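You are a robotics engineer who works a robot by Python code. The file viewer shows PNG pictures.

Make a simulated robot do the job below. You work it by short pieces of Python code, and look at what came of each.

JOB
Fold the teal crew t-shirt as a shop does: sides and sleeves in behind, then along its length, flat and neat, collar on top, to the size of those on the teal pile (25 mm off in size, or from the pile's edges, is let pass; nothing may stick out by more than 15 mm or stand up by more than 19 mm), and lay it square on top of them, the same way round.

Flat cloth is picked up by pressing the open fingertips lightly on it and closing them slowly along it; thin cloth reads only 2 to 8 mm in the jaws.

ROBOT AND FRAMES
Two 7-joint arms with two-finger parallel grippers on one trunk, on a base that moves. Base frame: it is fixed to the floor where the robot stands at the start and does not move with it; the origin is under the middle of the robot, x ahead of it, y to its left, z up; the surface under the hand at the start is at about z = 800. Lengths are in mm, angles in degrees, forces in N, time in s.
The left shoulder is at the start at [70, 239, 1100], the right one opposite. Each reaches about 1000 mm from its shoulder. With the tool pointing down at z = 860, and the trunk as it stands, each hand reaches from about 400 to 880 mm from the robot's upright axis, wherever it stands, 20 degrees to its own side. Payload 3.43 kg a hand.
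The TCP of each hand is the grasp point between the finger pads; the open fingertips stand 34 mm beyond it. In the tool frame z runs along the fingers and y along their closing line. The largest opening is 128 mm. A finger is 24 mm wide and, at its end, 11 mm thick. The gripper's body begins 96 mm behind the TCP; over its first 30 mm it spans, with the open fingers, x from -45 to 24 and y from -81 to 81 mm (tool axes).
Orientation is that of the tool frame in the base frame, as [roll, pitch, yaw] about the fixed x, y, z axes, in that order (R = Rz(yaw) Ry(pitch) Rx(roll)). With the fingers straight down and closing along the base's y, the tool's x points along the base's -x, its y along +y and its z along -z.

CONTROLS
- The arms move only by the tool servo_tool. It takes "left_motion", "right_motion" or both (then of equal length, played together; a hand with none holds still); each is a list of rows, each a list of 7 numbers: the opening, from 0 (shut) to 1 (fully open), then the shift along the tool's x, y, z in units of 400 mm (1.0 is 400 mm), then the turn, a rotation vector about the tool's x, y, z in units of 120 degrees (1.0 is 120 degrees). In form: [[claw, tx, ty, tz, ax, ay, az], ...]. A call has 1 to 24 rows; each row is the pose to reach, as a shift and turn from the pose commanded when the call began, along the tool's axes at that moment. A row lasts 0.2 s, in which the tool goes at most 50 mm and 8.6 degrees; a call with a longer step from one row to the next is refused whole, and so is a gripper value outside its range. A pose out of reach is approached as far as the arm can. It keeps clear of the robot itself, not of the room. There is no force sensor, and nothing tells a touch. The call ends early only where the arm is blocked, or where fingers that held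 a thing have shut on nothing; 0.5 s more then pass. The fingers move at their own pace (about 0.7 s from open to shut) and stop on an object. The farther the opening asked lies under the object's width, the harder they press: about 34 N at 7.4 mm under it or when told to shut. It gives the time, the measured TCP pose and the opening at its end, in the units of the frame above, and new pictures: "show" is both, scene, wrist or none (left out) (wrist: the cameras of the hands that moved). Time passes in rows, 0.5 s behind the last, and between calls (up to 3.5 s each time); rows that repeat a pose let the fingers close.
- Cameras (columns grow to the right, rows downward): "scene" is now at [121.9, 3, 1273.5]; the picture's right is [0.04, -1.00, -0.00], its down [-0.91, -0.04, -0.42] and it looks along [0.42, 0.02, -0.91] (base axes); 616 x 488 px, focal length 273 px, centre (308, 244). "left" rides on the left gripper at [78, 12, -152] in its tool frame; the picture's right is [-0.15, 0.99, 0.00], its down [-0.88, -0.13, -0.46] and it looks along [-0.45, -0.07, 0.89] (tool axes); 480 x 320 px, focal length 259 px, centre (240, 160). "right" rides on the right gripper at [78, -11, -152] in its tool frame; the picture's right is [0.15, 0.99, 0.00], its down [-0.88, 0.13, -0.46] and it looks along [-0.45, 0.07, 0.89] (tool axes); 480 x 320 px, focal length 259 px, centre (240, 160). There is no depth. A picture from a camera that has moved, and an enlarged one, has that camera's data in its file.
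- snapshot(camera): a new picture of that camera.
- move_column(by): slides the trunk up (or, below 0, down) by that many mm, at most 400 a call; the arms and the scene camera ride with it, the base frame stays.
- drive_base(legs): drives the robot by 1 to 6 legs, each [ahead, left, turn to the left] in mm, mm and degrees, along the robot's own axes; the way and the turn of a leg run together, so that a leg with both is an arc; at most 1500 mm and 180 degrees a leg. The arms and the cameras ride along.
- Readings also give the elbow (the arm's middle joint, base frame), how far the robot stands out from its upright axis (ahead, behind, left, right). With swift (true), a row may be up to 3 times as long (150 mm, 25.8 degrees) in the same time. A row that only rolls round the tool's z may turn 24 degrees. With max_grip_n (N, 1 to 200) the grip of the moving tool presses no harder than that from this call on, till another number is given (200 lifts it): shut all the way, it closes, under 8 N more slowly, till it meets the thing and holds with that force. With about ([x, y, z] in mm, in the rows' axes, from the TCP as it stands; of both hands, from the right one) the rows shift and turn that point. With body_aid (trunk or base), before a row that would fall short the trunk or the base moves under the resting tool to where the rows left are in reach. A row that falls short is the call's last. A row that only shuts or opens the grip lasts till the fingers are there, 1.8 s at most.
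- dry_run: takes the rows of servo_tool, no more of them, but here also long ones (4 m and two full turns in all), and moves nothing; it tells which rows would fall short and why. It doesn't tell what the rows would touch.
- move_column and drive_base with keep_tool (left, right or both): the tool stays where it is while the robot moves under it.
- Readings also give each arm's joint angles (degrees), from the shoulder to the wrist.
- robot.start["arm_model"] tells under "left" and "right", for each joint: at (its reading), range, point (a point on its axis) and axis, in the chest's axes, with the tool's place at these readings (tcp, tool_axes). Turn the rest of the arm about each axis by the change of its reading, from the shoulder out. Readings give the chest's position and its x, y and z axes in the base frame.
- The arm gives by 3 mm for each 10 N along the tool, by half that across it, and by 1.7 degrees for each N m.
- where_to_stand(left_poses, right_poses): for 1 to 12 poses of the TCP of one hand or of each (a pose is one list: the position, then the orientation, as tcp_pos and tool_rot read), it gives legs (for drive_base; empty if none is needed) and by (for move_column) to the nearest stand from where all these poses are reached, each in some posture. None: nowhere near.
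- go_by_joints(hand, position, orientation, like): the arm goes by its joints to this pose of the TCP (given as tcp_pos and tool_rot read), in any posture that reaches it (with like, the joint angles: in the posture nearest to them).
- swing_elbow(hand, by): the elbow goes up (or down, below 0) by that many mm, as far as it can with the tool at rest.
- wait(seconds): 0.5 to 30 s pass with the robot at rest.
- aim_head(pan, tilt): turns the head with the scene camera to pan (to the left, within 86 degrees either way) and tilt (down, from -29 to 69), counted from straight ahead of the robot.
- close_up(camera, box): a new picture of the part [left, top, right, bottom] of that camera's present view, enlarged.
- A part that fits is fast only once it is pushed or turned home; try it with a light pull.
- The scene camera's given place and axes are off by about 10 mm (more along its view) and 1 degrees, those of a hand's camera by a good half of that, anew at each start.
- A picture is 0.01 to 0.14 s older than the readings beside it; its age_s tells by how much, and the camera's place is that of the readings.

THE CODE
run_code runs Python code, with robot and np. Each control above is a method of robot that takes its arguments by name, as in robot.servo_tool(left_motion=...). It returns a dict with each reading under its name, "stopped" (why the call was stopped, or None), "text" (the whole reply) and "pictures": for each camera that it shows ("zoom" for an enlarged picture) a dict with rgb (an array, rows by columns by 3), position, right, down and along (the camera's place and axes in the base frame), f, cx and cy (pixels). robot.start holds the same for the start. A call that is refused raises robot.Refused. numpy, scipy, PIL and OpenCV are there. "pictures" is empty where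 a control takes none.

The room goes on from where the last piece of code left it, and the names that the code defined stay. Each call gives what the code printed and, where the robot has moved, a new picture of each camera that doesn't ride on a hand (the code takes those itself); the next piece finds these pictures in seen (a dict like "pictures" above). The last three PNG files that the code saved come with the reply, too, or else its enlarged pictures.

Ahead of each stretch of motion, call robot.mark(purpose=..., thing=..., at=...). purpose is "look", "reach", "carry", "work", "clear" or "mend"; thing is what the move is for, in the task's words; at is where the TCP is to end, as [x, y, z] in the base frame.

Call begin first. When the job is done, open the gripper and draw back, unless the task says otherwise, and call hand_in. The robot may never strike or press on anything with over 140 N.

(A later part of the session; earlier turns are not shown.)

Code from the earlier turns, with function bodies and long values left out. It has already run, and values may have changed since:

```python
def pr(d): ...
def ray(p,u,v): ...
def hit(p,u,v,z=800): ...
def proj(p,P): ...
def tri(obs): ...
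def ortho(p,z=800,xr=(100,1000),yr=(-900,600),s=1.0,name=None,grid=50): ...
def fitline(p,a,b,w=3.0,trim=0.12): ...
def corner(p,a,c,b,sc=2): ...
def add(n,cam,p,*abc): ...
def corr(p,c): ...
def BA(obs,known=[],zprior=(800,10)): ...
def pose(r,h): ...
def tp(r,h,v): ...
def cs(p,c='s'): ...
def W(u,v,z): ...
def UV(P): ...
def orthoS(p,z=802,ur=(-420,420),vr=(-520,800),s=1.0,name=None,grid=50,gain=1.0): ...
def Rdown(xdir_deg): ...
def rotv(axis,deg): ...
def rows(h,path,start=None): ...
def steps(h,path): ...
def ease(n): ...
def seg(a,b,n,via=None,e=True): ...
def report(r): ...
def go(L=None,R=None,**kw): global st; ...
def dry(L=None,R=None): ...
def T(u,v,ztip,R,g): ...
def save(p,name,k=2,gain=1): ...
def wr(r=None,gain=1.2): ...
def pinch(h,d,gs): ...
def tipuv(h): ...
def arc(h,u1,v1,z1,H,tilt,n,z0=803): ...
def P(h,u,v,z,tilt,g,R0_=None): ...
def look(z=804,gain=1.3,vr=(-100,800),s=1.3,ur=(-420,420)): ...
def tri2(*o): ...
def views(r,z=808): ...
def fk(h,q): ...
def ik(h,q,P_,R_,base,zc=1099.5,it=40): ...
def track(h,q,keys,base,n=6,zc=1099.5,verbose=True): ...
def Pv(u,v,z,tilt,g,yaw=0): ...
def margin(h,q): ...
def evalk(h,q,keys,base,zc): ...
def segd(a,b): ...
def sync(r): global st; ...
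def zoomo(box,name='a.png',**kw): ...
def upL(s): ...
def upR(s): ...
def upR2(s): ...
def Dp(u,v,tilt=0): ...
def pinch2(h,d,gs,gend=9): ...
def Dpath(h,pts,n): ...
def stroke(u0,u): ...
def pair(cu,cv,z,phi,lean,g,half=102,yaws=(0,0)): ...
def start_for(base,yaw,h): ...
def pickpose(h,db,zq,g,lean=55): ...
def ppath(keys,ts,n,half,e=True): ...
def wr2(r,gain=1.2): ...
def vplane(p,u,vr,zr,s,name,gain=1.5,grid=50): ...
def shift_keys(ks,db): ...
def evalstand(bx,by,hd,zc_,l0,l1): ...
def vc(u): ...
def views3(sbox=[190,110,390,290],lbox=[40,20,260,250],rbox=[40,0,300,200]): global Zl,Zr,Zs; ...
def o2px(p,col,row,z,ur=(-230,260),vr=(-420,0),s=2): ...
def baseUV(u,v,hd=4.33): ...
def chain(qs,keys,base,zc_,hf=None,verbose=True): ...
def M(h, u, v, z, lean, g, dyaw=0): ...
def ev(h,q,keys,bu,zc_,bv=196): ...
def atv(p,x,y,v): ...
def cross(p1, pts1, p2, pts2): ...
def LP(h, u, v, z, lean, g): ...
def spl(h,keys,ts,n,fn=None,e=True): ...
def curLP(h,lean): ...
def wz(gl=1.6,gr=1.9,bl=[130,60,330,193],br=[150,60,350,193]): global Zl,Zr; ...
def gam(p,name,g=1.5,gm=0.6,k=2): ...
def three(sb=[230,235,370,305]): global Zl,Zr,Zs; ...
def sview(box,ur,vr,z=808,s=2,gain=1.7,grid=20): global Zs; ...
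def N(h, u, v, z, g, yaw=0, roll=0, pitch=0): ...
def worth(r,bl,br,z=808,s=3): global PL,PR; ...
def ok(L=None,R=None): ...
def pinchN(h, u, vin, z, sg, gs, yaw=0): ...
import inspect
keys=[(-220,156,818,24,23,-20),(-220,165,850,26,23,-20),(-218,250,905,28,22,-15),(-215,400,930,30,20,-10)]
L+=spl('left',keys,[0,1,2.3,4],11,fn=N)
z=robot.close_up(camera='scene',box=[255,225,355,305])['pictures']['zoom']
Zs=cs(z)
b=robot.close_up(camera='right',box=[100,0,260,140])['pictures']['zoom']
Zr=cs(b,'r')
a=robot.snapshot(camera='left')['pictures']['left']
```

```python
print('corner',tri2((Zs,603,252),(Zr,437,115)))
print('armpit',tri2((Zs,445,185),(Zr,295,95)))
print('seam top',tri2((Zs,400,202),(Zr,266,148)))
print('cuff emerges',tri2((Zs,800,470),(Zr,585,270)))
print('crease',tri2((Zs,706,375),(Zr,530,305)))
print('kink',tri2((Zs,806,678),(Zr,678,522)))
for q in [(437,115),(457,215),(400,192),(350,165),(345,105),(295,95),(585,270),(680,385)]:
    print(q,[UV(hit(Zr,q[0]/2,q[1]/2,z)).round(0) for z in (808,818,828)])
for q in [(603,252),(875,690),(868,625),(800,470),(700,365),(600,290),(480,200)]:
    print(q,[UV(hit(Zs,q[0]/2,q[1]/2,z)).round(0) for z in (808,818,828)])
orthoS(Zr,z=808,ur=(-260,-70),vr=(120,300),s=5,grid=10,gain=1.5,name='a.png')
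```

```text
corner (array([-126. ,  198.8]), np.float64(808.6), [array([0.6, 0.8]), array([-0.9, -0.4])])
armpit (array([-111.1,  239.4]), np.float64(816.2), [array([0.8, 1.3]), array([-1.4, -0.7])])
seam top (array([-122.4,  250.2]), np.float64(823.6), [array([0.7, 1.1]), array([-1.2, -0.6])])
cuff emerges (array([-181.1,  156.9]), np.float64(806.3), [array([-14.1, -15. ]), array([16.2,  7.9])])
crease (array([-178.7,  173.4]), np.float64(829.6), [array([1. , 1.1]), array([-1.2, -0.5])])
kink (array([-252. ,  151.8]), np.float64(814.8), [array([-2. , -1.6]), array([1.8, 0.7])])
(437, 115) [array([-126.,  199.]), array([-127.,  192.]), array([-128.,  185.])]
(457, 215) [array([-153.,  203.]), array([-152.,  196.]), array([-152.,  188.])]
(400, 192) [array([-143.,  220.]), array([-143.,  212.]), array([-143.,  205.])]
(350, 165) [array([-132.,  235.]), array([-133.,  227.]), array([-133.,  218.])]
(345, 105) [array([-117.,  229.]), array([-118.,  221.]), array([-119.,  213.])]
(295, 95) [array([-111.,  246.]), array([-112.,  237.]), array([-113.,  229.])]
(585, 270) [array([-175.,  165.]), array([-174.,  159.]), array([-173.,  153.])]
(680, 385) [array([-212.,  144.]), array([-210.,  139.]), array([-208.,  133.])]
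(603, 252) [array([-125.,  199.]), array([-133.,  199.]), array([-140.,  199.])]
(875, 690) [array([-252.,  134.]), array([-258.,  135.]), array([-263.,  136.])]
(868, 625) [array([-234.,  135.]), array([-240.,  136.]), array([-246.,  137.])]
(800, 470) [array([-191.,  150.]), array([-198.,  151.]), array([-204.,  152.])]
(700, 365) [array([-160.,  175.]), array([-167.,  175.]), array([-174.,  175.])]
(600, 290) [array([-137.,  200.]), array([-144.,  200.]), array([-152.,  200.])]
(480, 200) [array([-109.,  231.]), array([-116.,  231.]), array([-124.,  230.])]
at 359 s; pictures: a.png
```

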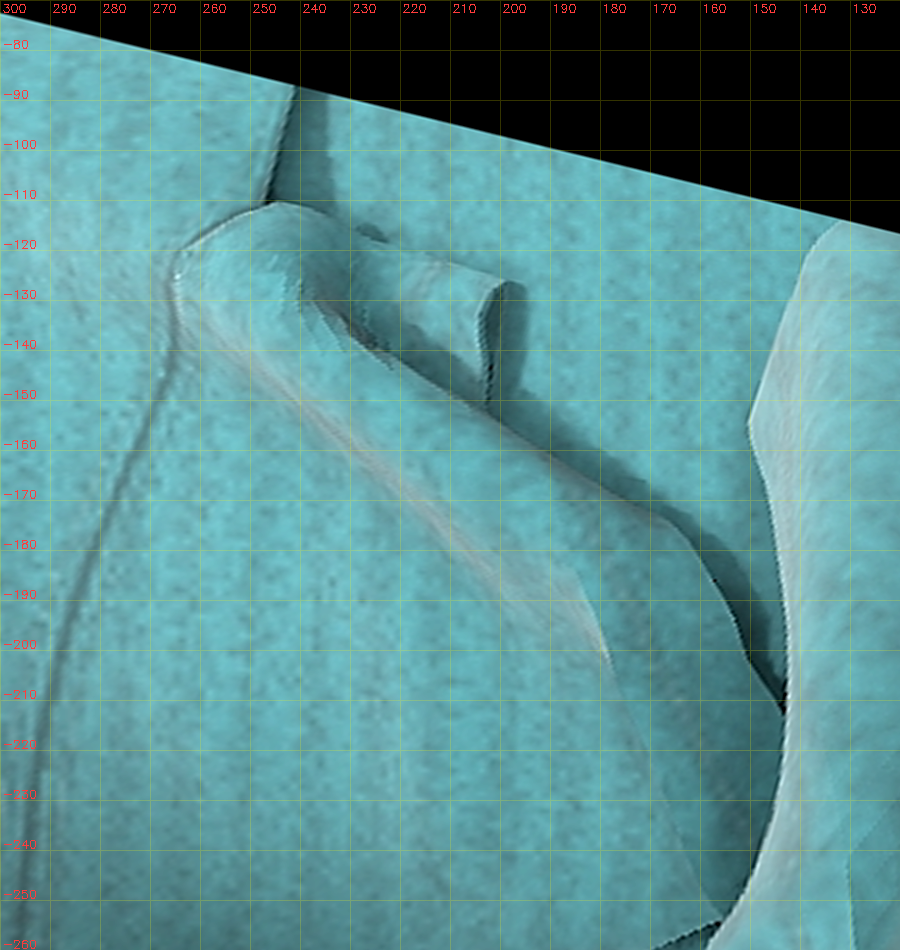

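```python
robot.mark(purpose='mend',thing='left sleeve of the teal crew t-shirt',at=list(N('left',-138,209,811,22,yaw=-40)[0]))
keys=[(-215,400,930,30,20,-10),(-160,290,905,26,-8,-5),(-121,205,860,22,-33,0),(-117,191,828,22,-40,0),(-121,195,813.5,22,-40,0),(-138,209,811.5,22,-40,0)]
L=spl('left',keys,[0,1.6,3.2,4.1,4.9,6],17,fn=N)
if ok(L):
    r=go(L,show='wrist')
    a=robot.close_up(camera='left',box=[150,40,330,160])['pictures']['zoom'];gam(a,'a.png',1.5,0.8);Zl=cs(a,'l')
    b=robot.close_up(camera='right',box=[100,0,260,140])['pictures']['zoom'];gam(b,'b.png',1.5,0.8);Zr=cs(b,'r')
```

```text
[(np.float64(35.2), np.float64(8.2))]
every row is in reach
left tip uvz [-137.  208.] 810.5 err [ 1.  -1.1 -1. ] ang 0.4 grip 21.8 J [73.0, 12.9, -95.0, 78.1, 74.9, -78.4, -152.1]
right tip uvz [-227.    60.6] 961.5 err [ 1.2 -1.3 -0.5] ang 0.2 grip 4.1 J [77.6, 47.2, -85.1, 114.2, 89.6, -69.5, -93.1]
t 363.2 stopped None base [-266.8, -198.1, 4.3] chest [-256.1, -198.4, 1286.7]
at 363 s; pictures: scene, a.png, b.png
```

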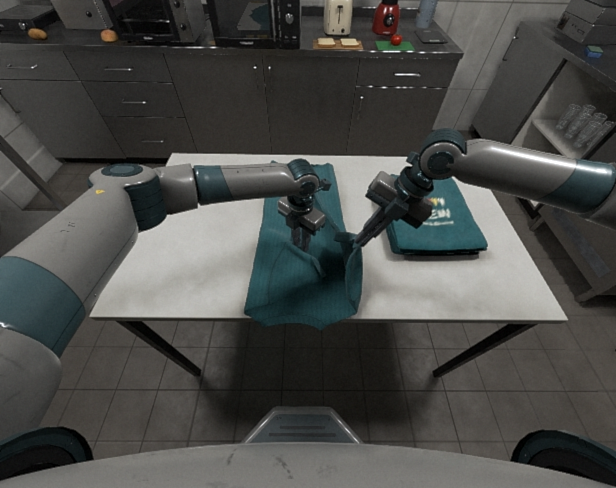

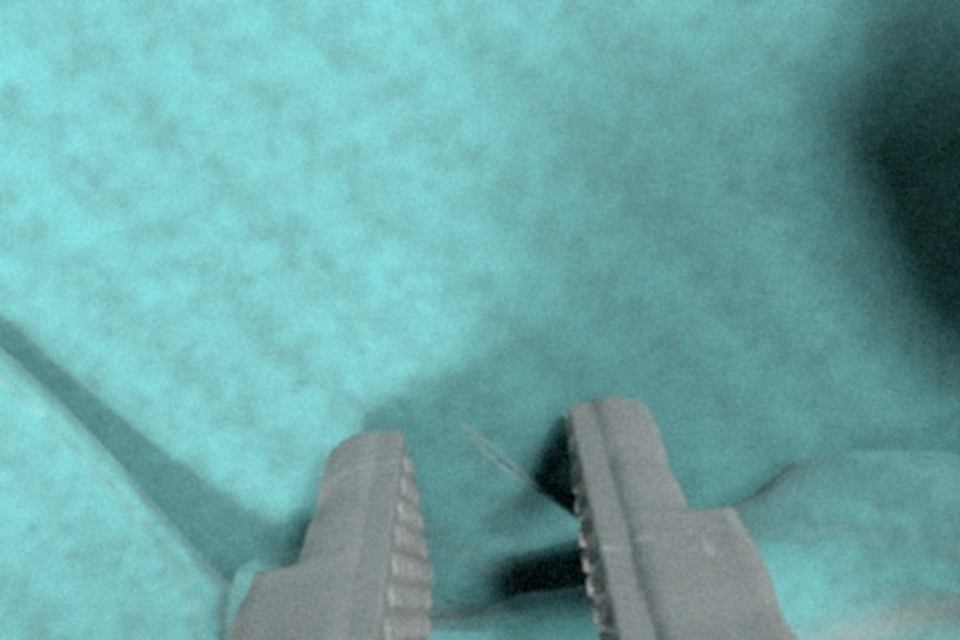

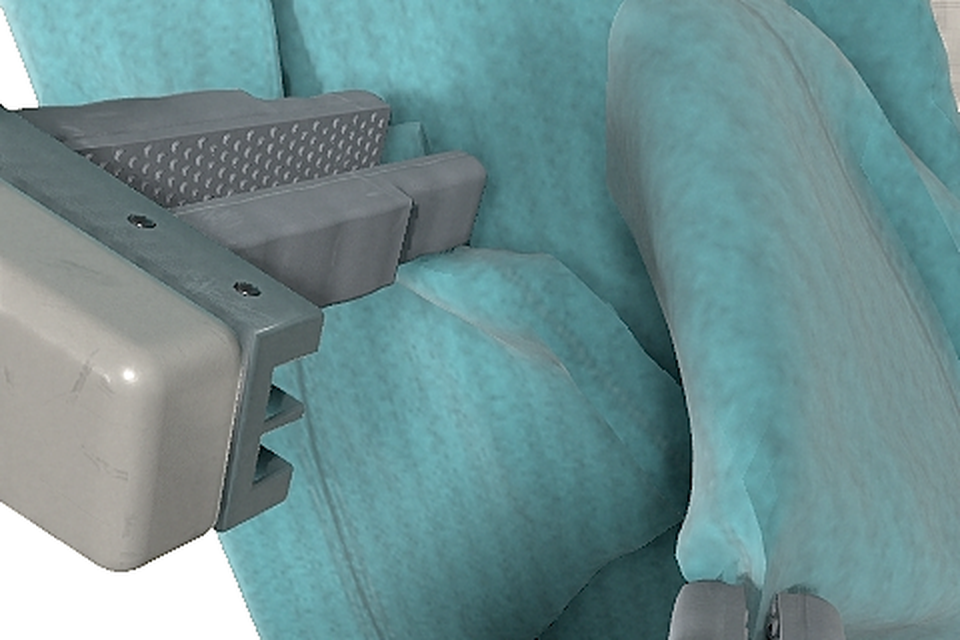

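```python
L=[N('left',-139,212,809.5,22,yaw=-40),N('left',-139,213,806.8,22,yaw=-40)]+[N('left',-139,213,806.8,g,yaw=-40) for g in (17,12,7,0,0,0)]
if ok(L):
    r=go(L,show='wrist')
    a=robot.close_up(camera='left',box=[150,60,330,180])['pictures']['zoom'];gam(a,'a.png',1.5,0.8);Zl=cs(a,'l')
    b=robot.close_up(camera='right',box=[100,0,260,140])['pictures']['zoom'];gam(b,'b.png',1.5,0.8);Zr=cs(b,'r')
```

```text
[(np.float64(3.7), np.float64(0.0))]
every row is in reach
left tip uvz [-138.5  212.5] 806.1 err [ 0.7 -0.5 -0.7] ang 0.4 grip 1.9 J [72.6, 13.4, -94.9, 78.3, 74.9, -78.1, -152.5]
right tip uvz [-227.    60.6] 961.5 err [ 1.2 -1.3 -0.5] ang 0.2 grip 4.1 J [77.6, 47.2, -85.1, 114.2, 89.6, -69.5, -93.1]
t 366.2 stopped None base [-266.8, -198.1, 4.3] chest [-256.2, -198.4, 1286.7]
at 366 s; pictures: scene, a.png, b.png
```

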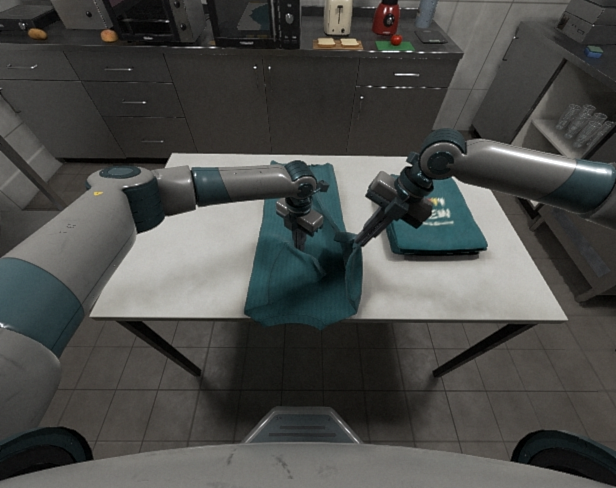

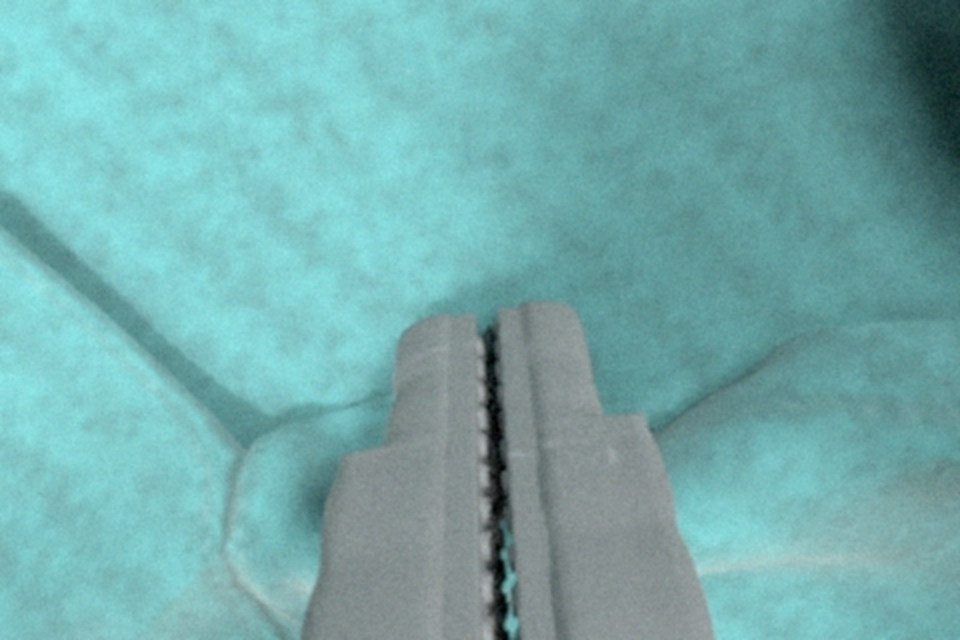

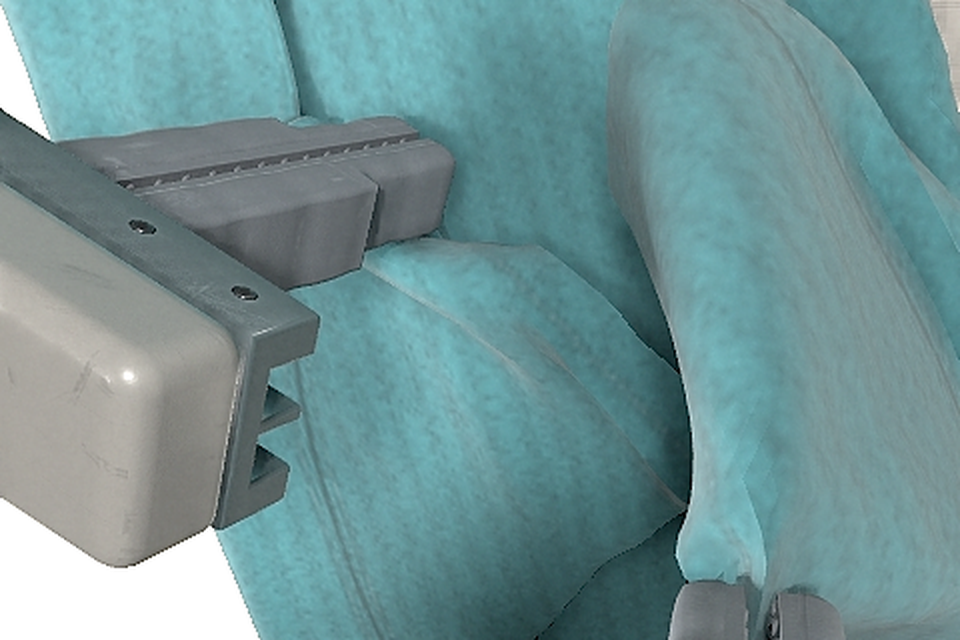

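```python
keys=[(-139,213,806.8,0,-40,0),(-133,209,820,0,-38,0),(-121,201,838,0,-30,0),(-113,196,832,0,-24,0),(-111,195,820,0,-22,0)]
L=spl('left',keys,[0,1,2,3,3.6],8,fn=N)
if ok(L):
    r=go(L,show='wrist')
    gam(r['pictures']['left'],'a.png',1.5,0.8)
    b=robot.close_up(camera='right',box=[100,0,260,140])['pictures']['zoom'];gam(b,'b.png',1.5,0.8);Zr=cs(b,'r')
    z=robot.close_up(camera='scene',box=[240,215,365,315])['pictures']['zoom'];gam(z,'z.png',2.0,0.8);Zs=cs(z)
```

```text
[(np.float64(16.0), np.float64(5.4))]
every row is in reach
left tip uvz [-110.4  194.7] 819.5 err [ 0.6 -0.5 -0.5] ang 0.5 grip 1.9 J [72.9, 9.6, -92.3, 70.8, 75.3, -80.0, -139.2]
right tip uvz [-226.9   60.6] 961.5 err [ 1.3 -1.3 -0.5] ang 0.2 grip 4.1 J [77.7, 47.1, -85.1, 114.2, 89.6, -69.5, -93.0]
t 368.3 stopped None base [-266.8, -198.1, 4.3] chest [-255.9, -198.6, 1286.7]
at 368 s; pictures: scene, a.png, b.png, z.png
```

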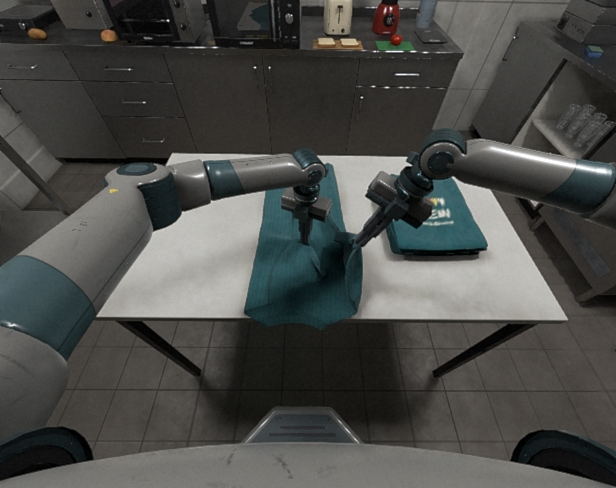

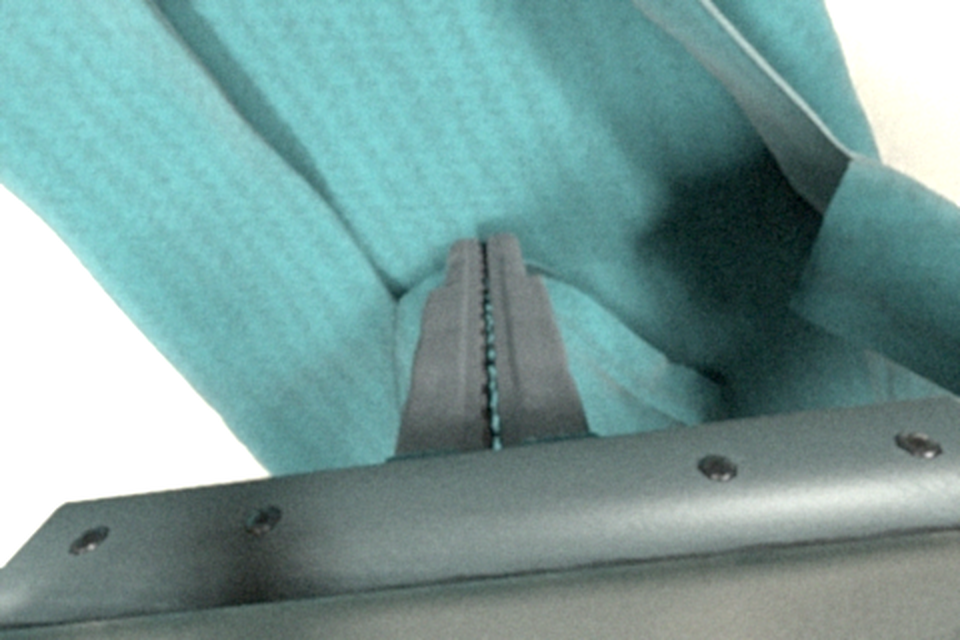

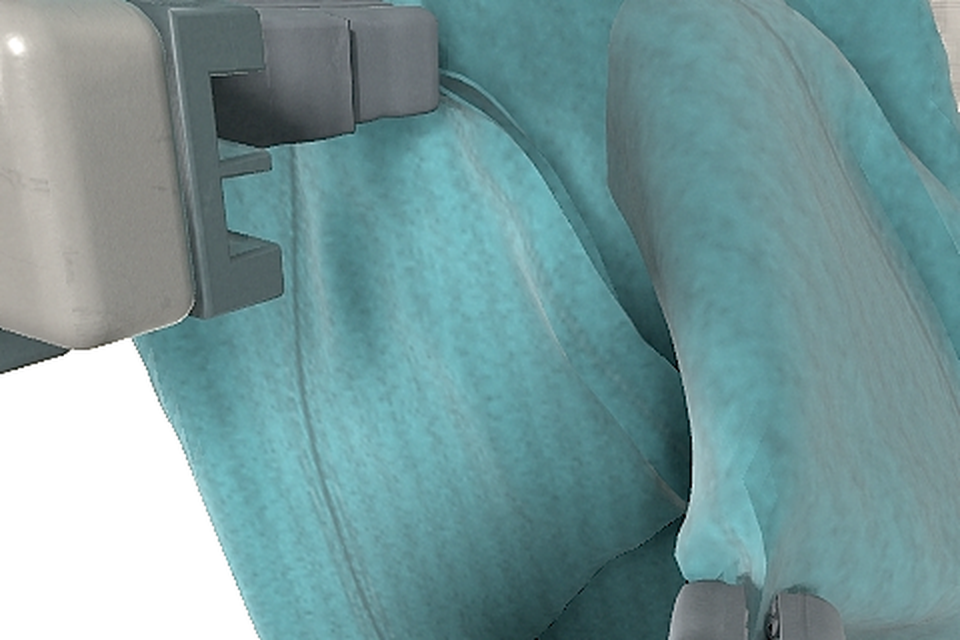

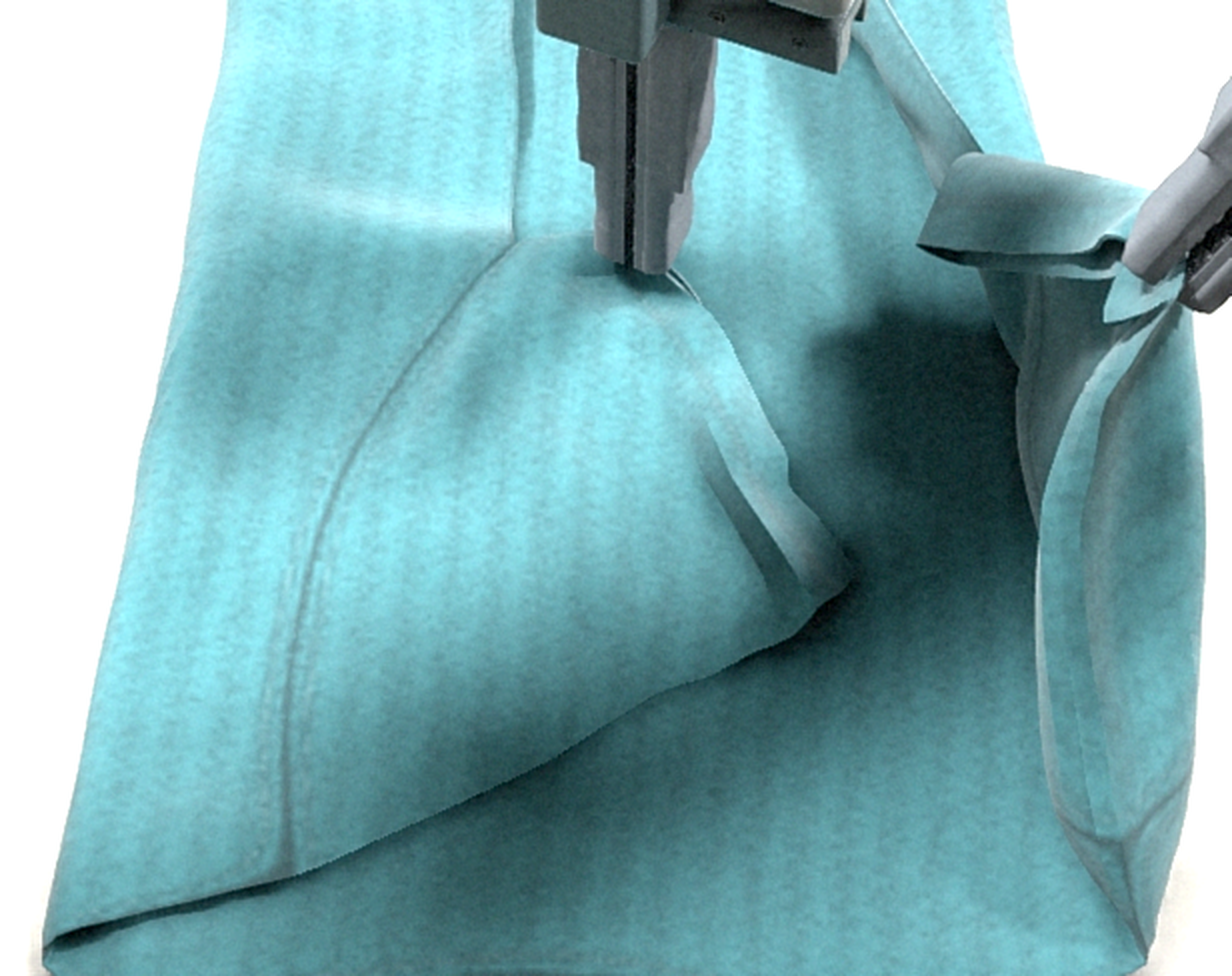

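```python
keys=[(-111,195,820,0,-22,0),(-109,197,840,0,-22,0),(-108,201,856,0,-22,0)]
L=spl('left',keys,[0,1,2],4,fn=N)
if ok(L):
    r=go(L,show='wrist')
    gam(r['pictures']['left'],'a.png',1.5,0.8)
    b=robot.close_up(camera='right',box=[100,0,280,160])['pictures']['zoom'];gam(b,'b.png',1.5,0.8);Zr=cs(b,'r')
    z=robot.close_up(camera='scene',box=[240,215,365,315])['pictures']['zoom'];gam(z,'z.png',2.0,0.7);Zs=cs(z)
```

```text
[(np.float64(12.4), np.float64(0.0))]
every row is in reach
left tip uvz [-107.2  200.8] 855.1 err [ 0.8 -0.3 -0.9] ang 0.5 grip 1.9 J [76.0, 11.0, -91.9, 73.6, 77.7, -82.0, -138.4]
right tip uvz [-227.    60.6] 961.5 err [ 1.2 -1.3 -0.5] ang 0.2 grip 4.1 J [77.7, 47.2, -85.1, 114.2, 89.7, -69.5, -93.1]
t 369.6 stopped None base [-266.8, -198.1, 4.3] chest [-256.0, -198.5, 1286.2]
at 370 s; pictures: scene, a.png, b.png, z.png
```

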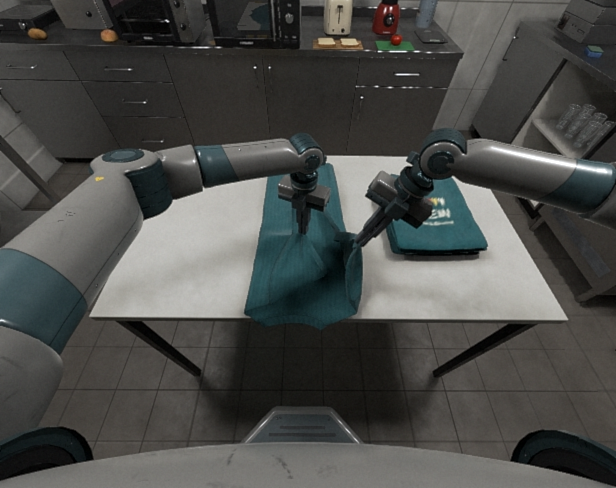

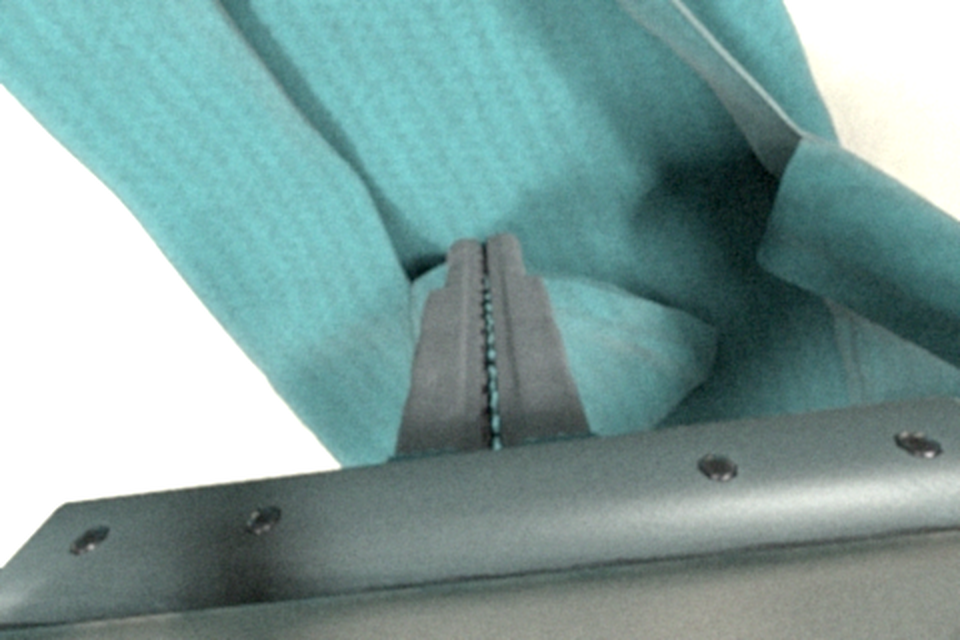

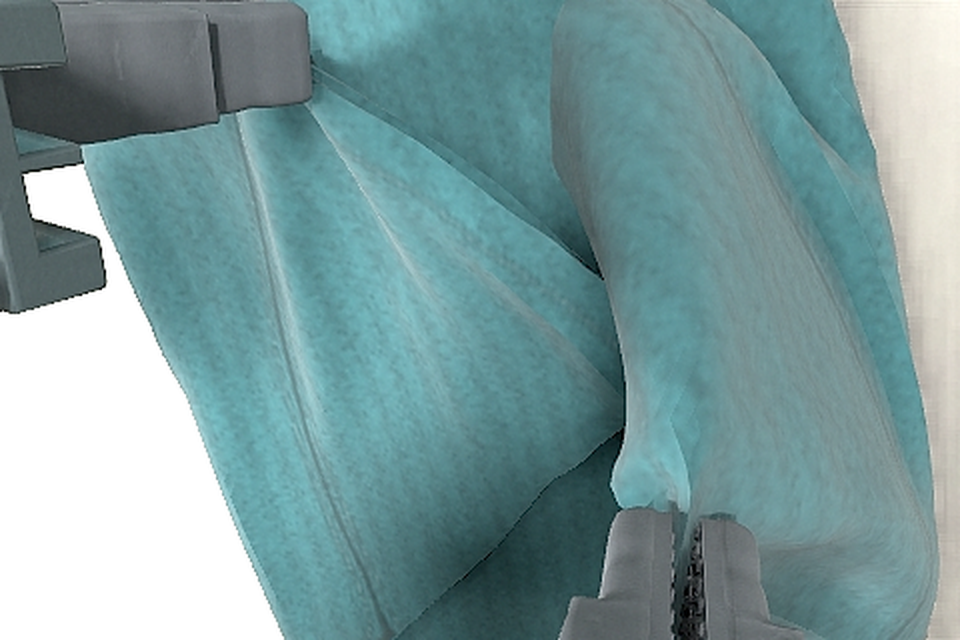

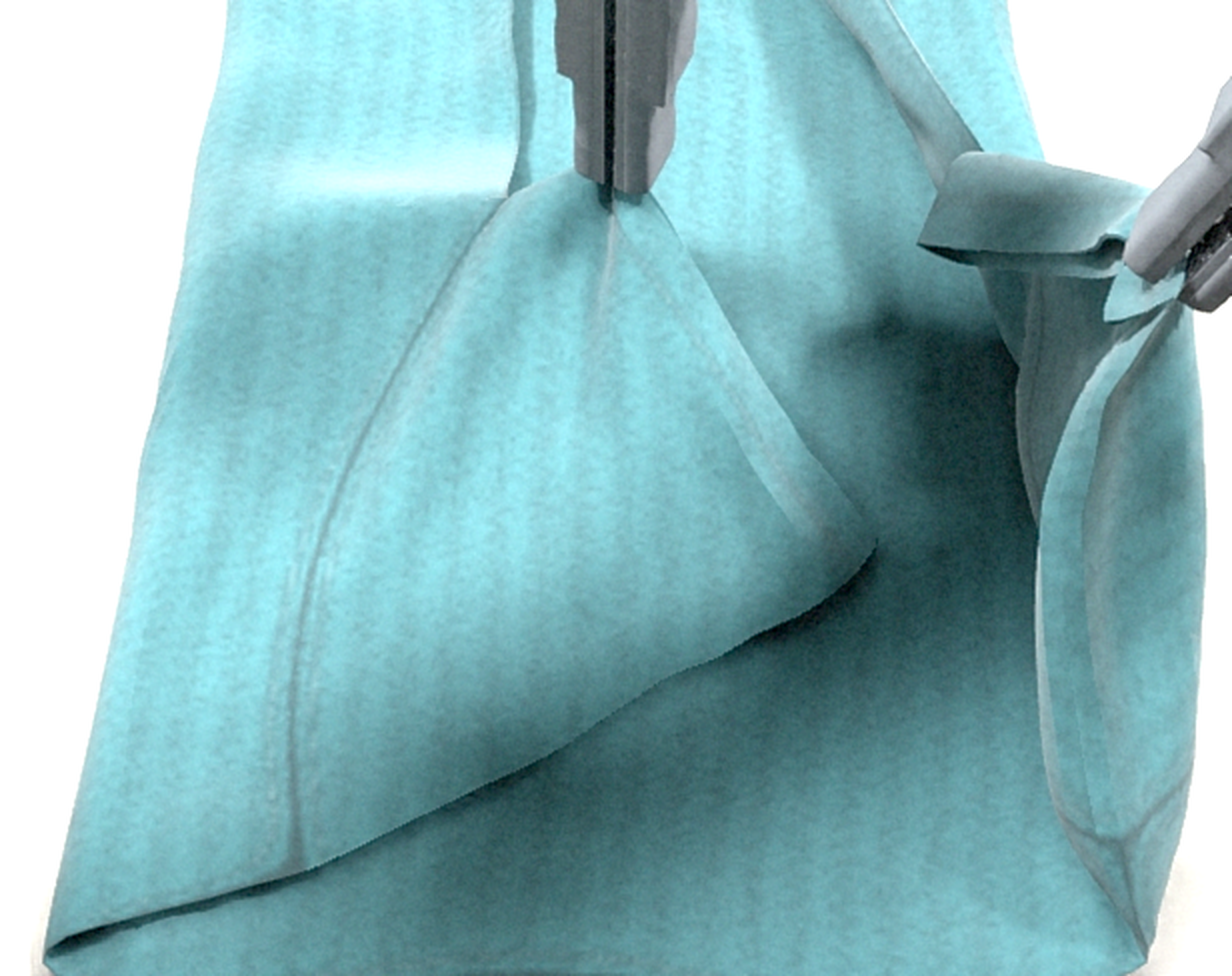

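```python
robot.mark(purpose='clear',thing='left sleeve of the teal crew t-shirt',at=list(N('left',-130,440,930,30,yaw=10,roll=-5)[0]))
keys=[(-108,201,856,0,-22,0),(-107,197,832,0,-22,0),(-107,196,812,0,-22,0)]
L=spl('left',keys,[0,1,2],4,fn=N)+[N('left',-107,196,812,g,-22) for g in (12,22,24)]
keys=[(-107,196,812,24,-22,0),(-107,200,845,25,-20,0),(-115,280,905,28,-8,-2),(-130,440,930,30,10,-5)]
L+=spl('left',keys,[0,1,2.3,4.2],11,fn=N)
if ok(L):
    r=go(L,show='wrist')
    b=robot.close_up(camera='right',box=[100,0,280,160])['pictures']['zoom'];gam(b,'b.png',1.5,0.8);Zr=cs(b,'r')
    sview([200,150,400,340],(-400,320),(20,420),z=808,s=1.5)
```

```text
[(np.float64(44.9), np.float64(5.6))]
every row is in reach
left tip uvz [-129.6  440. ] 929.8 err [ 0.5  0.1 -0.2] ang 0.2 grip 31.1 J [77.8, 42.9, -84.2, 93.7, 84.1, -84.1, -119.6]
right tip uvz [-227.    61.7] 961.7 err [ 1.1 -0.2 -0.3] ang 0.2 grip 4.1 J [77.7, 47.1, -85.1, 114.2, 89.7, -69.5, -93.1]
t 374.6 stopped None base [-266.8, -198.1, 4.3] chest [-256.5, -197.1, 1286.4]
at 375 s; pictures: scene, b.png, z.png, a.png
```

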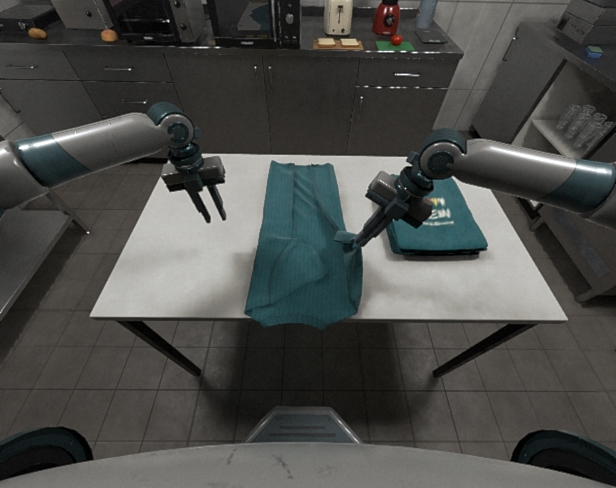

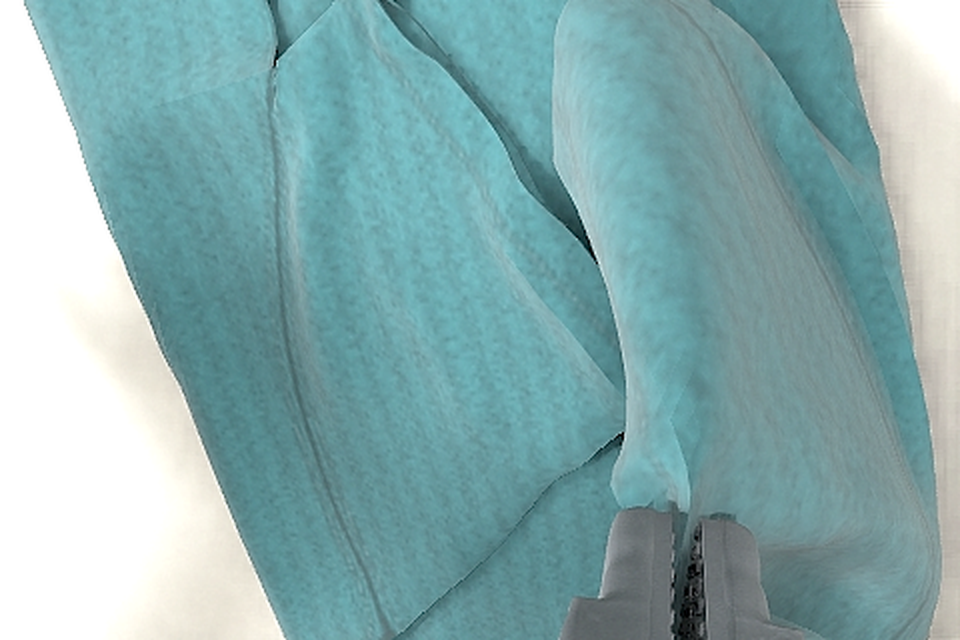

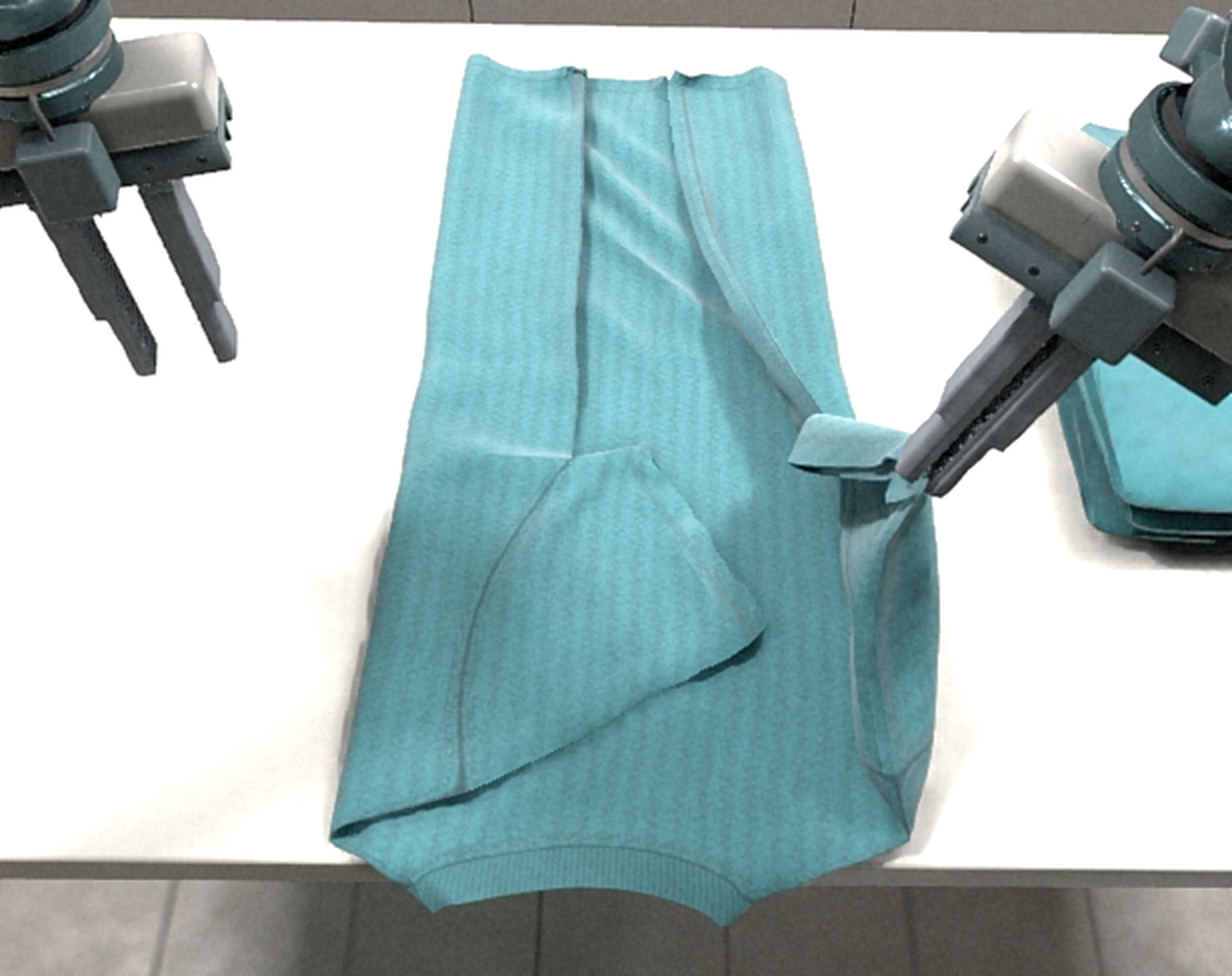

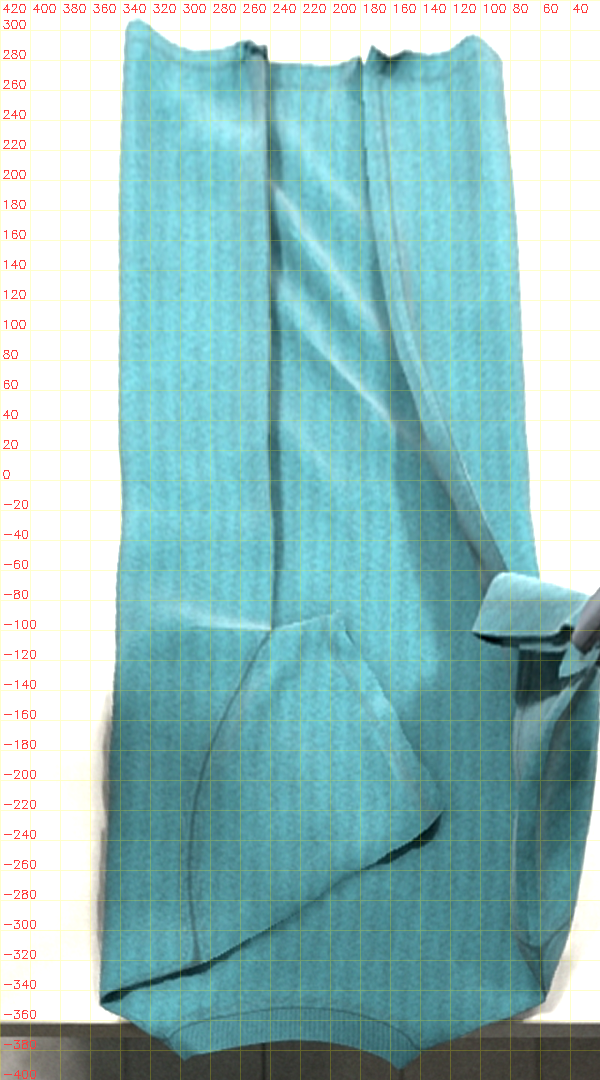

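```python
robot.mark(purpose='work',thing='right sleeve of the teal crew t-shirt',at=list(N('right',-218,283,820,0,yaw=-25,roll=20)[0]))
keys=[(-228,62,962,0,-22,22),(-228,125,966,0,-22,24),(-226,190,953,0,-23,27),(-224,232,922,0,-24,29),(-223,252,897,0,-25,30)]
R_=spl('right',keys,[0,1,2,2.9,3.5],12,fn=N)
if ok(None,R_):
    r=go(None,R_,show='wrist')
    gam(r['pictures']['right'],'b.png',1.5,0.8);Zr=cs(r['pictures']['right'],'r')
    a=robot.snapshot(camera='left')['pictures']['left'];gam(a,'l.png',1.5,0.8);Zl=cs(a,'l')
    z=robot.close_up(camera='scene',box=[200,170,400,330])['pictures']['zoom'];gam(z,'z.png',2.0,0.7);Zs=cs(z)
```

```text
[(np.float64(26.6), np.float64(1.4))]
every row is in reach
left tip uvz [-129.5  439.7] 929.3 err [ 0.6 -0.2 -0.7] ang 0.2 grip 31.1 J [77.7, 42.8, -84.2, 93.7, 84.0, -84.1, -119.5]
right tip uvz [-221.8  252.3] 896.1 err [ 1.1  0.4 -0.9] ang 0.1 grip 4.1 J [69.5, 26.5, -86.6, 104.5, 77.8, -59.5, -79.6]
t 377.4 stopped None base [-266.8, -198.1, 4.3] chest [-256.3, -196.2, 1286.6]
at 378 s; pictures: scene, b.png, l.png, z.png
```

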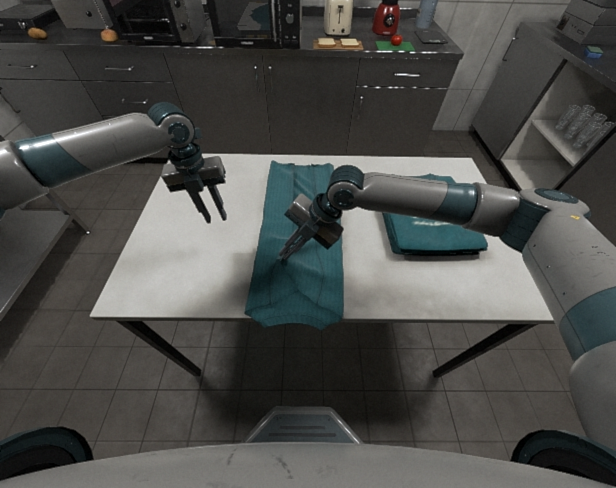

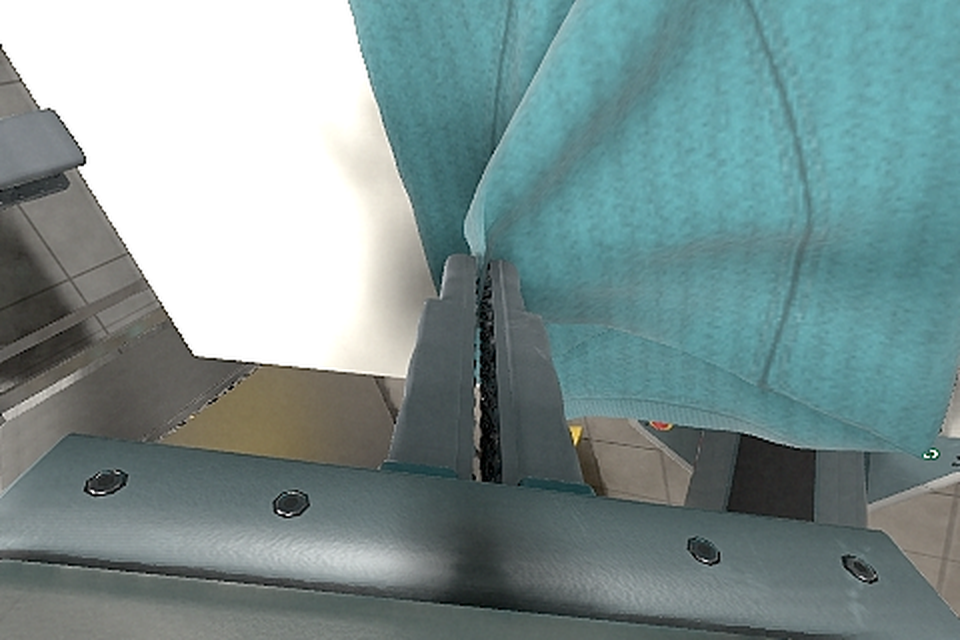

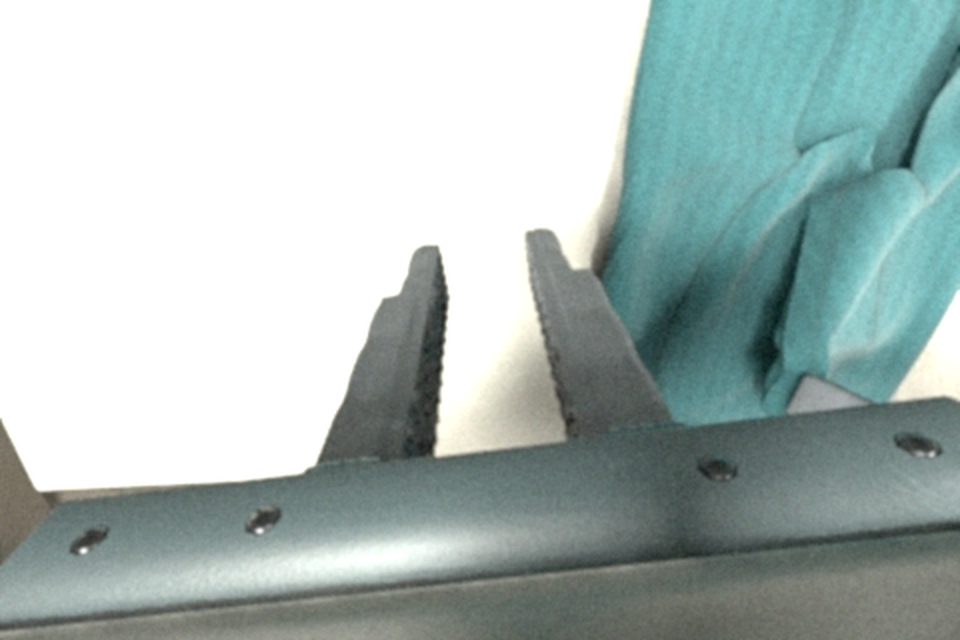

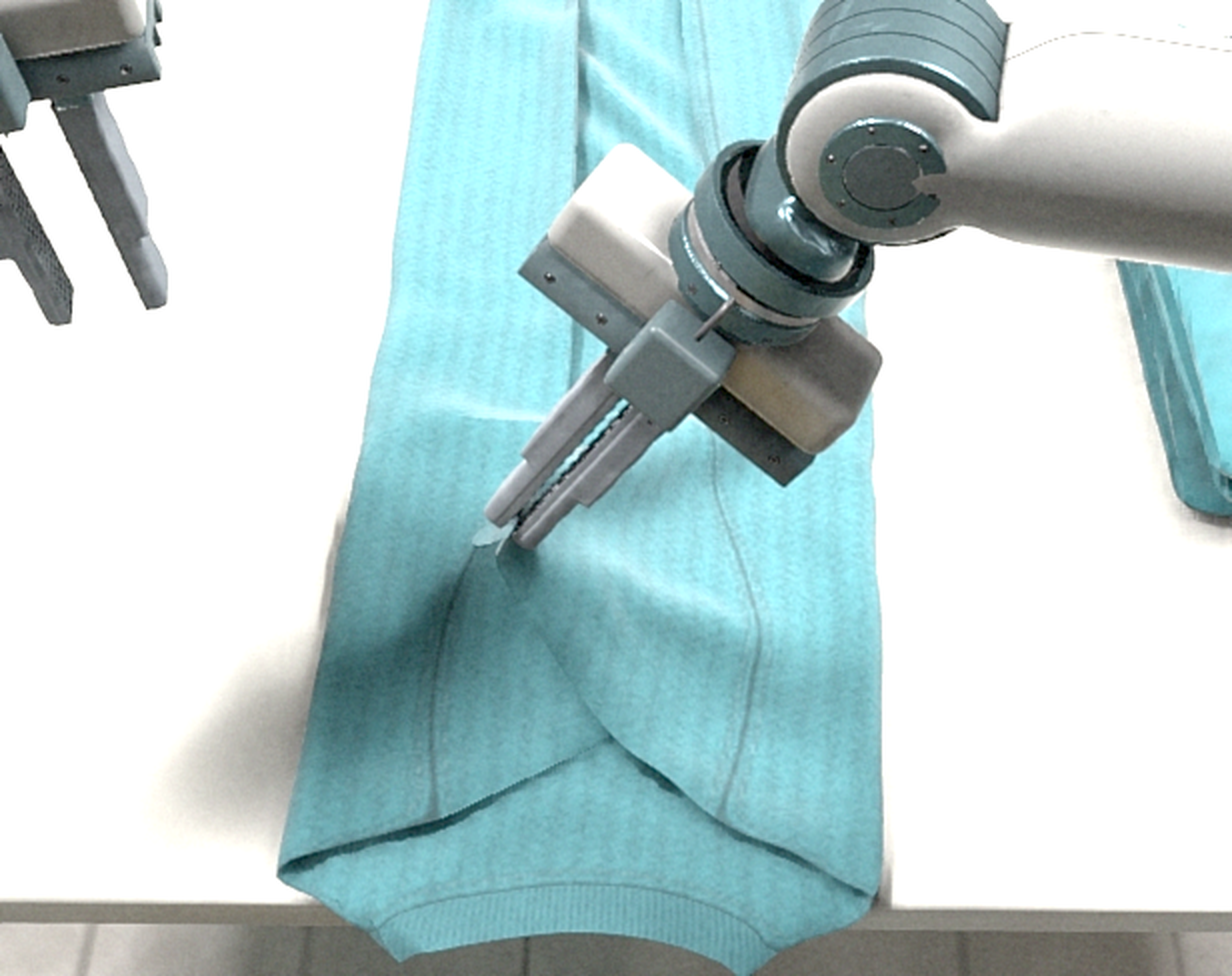

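```python
a=robot.close_up(camera='left',box=[330,40,480,140])['pictures']['zoom'];gam(a,'b.png',1.5,0.8);Za=cs(a,'l')
for q in [(812,195),(925,200),(910,172),(865,130),(800,152)]:
    print(q,[UV(hit(Zl,q[0]/2,q[1]/2,z)).round(0) for z in (808,820,835,850)])
cross(Zl,[(812,195),(800,250),(785,310)],Zr,[(600,-40),(578,0),(520,100),(475,190)])
sview([200,150,400,340],(-400,320),(20,420),z=808,s=1.5)
```

```text
(812, 195) [array([-131.,  220.]), array([-129.,  229.]), array([-125.,  241.]), array([-121.,  253.])]
(925, 200) [array([-134.,  141.]), array([-131.,  153.]), array([-127.,  169.]), array([-124.,  185.])]
(910, 172) [array([-117.,  159.]), array([-114.,  171.]), array([-111.,  186.]), array([-108.,  201.])]
(865, 130) [array([-92., 200.]), array([-91., 210.]), array([-89., 223.]), array([-87., 235.])]
(800, 152) [array([-106.,  237.]), array([-104.,  246.]), array([-101.,  256.]), array([-99., 267.])]
    (array([-131.3,  220.3]), np.float64(808.4)) 0.1
    (array([-157.7,  238.5]), np.float64(836.3)) 0.2
    (array([-184.9,  255.9]), np.float64(861.8)) 0.0
at 378 s; pictures: b.png, z.png, a.png
```

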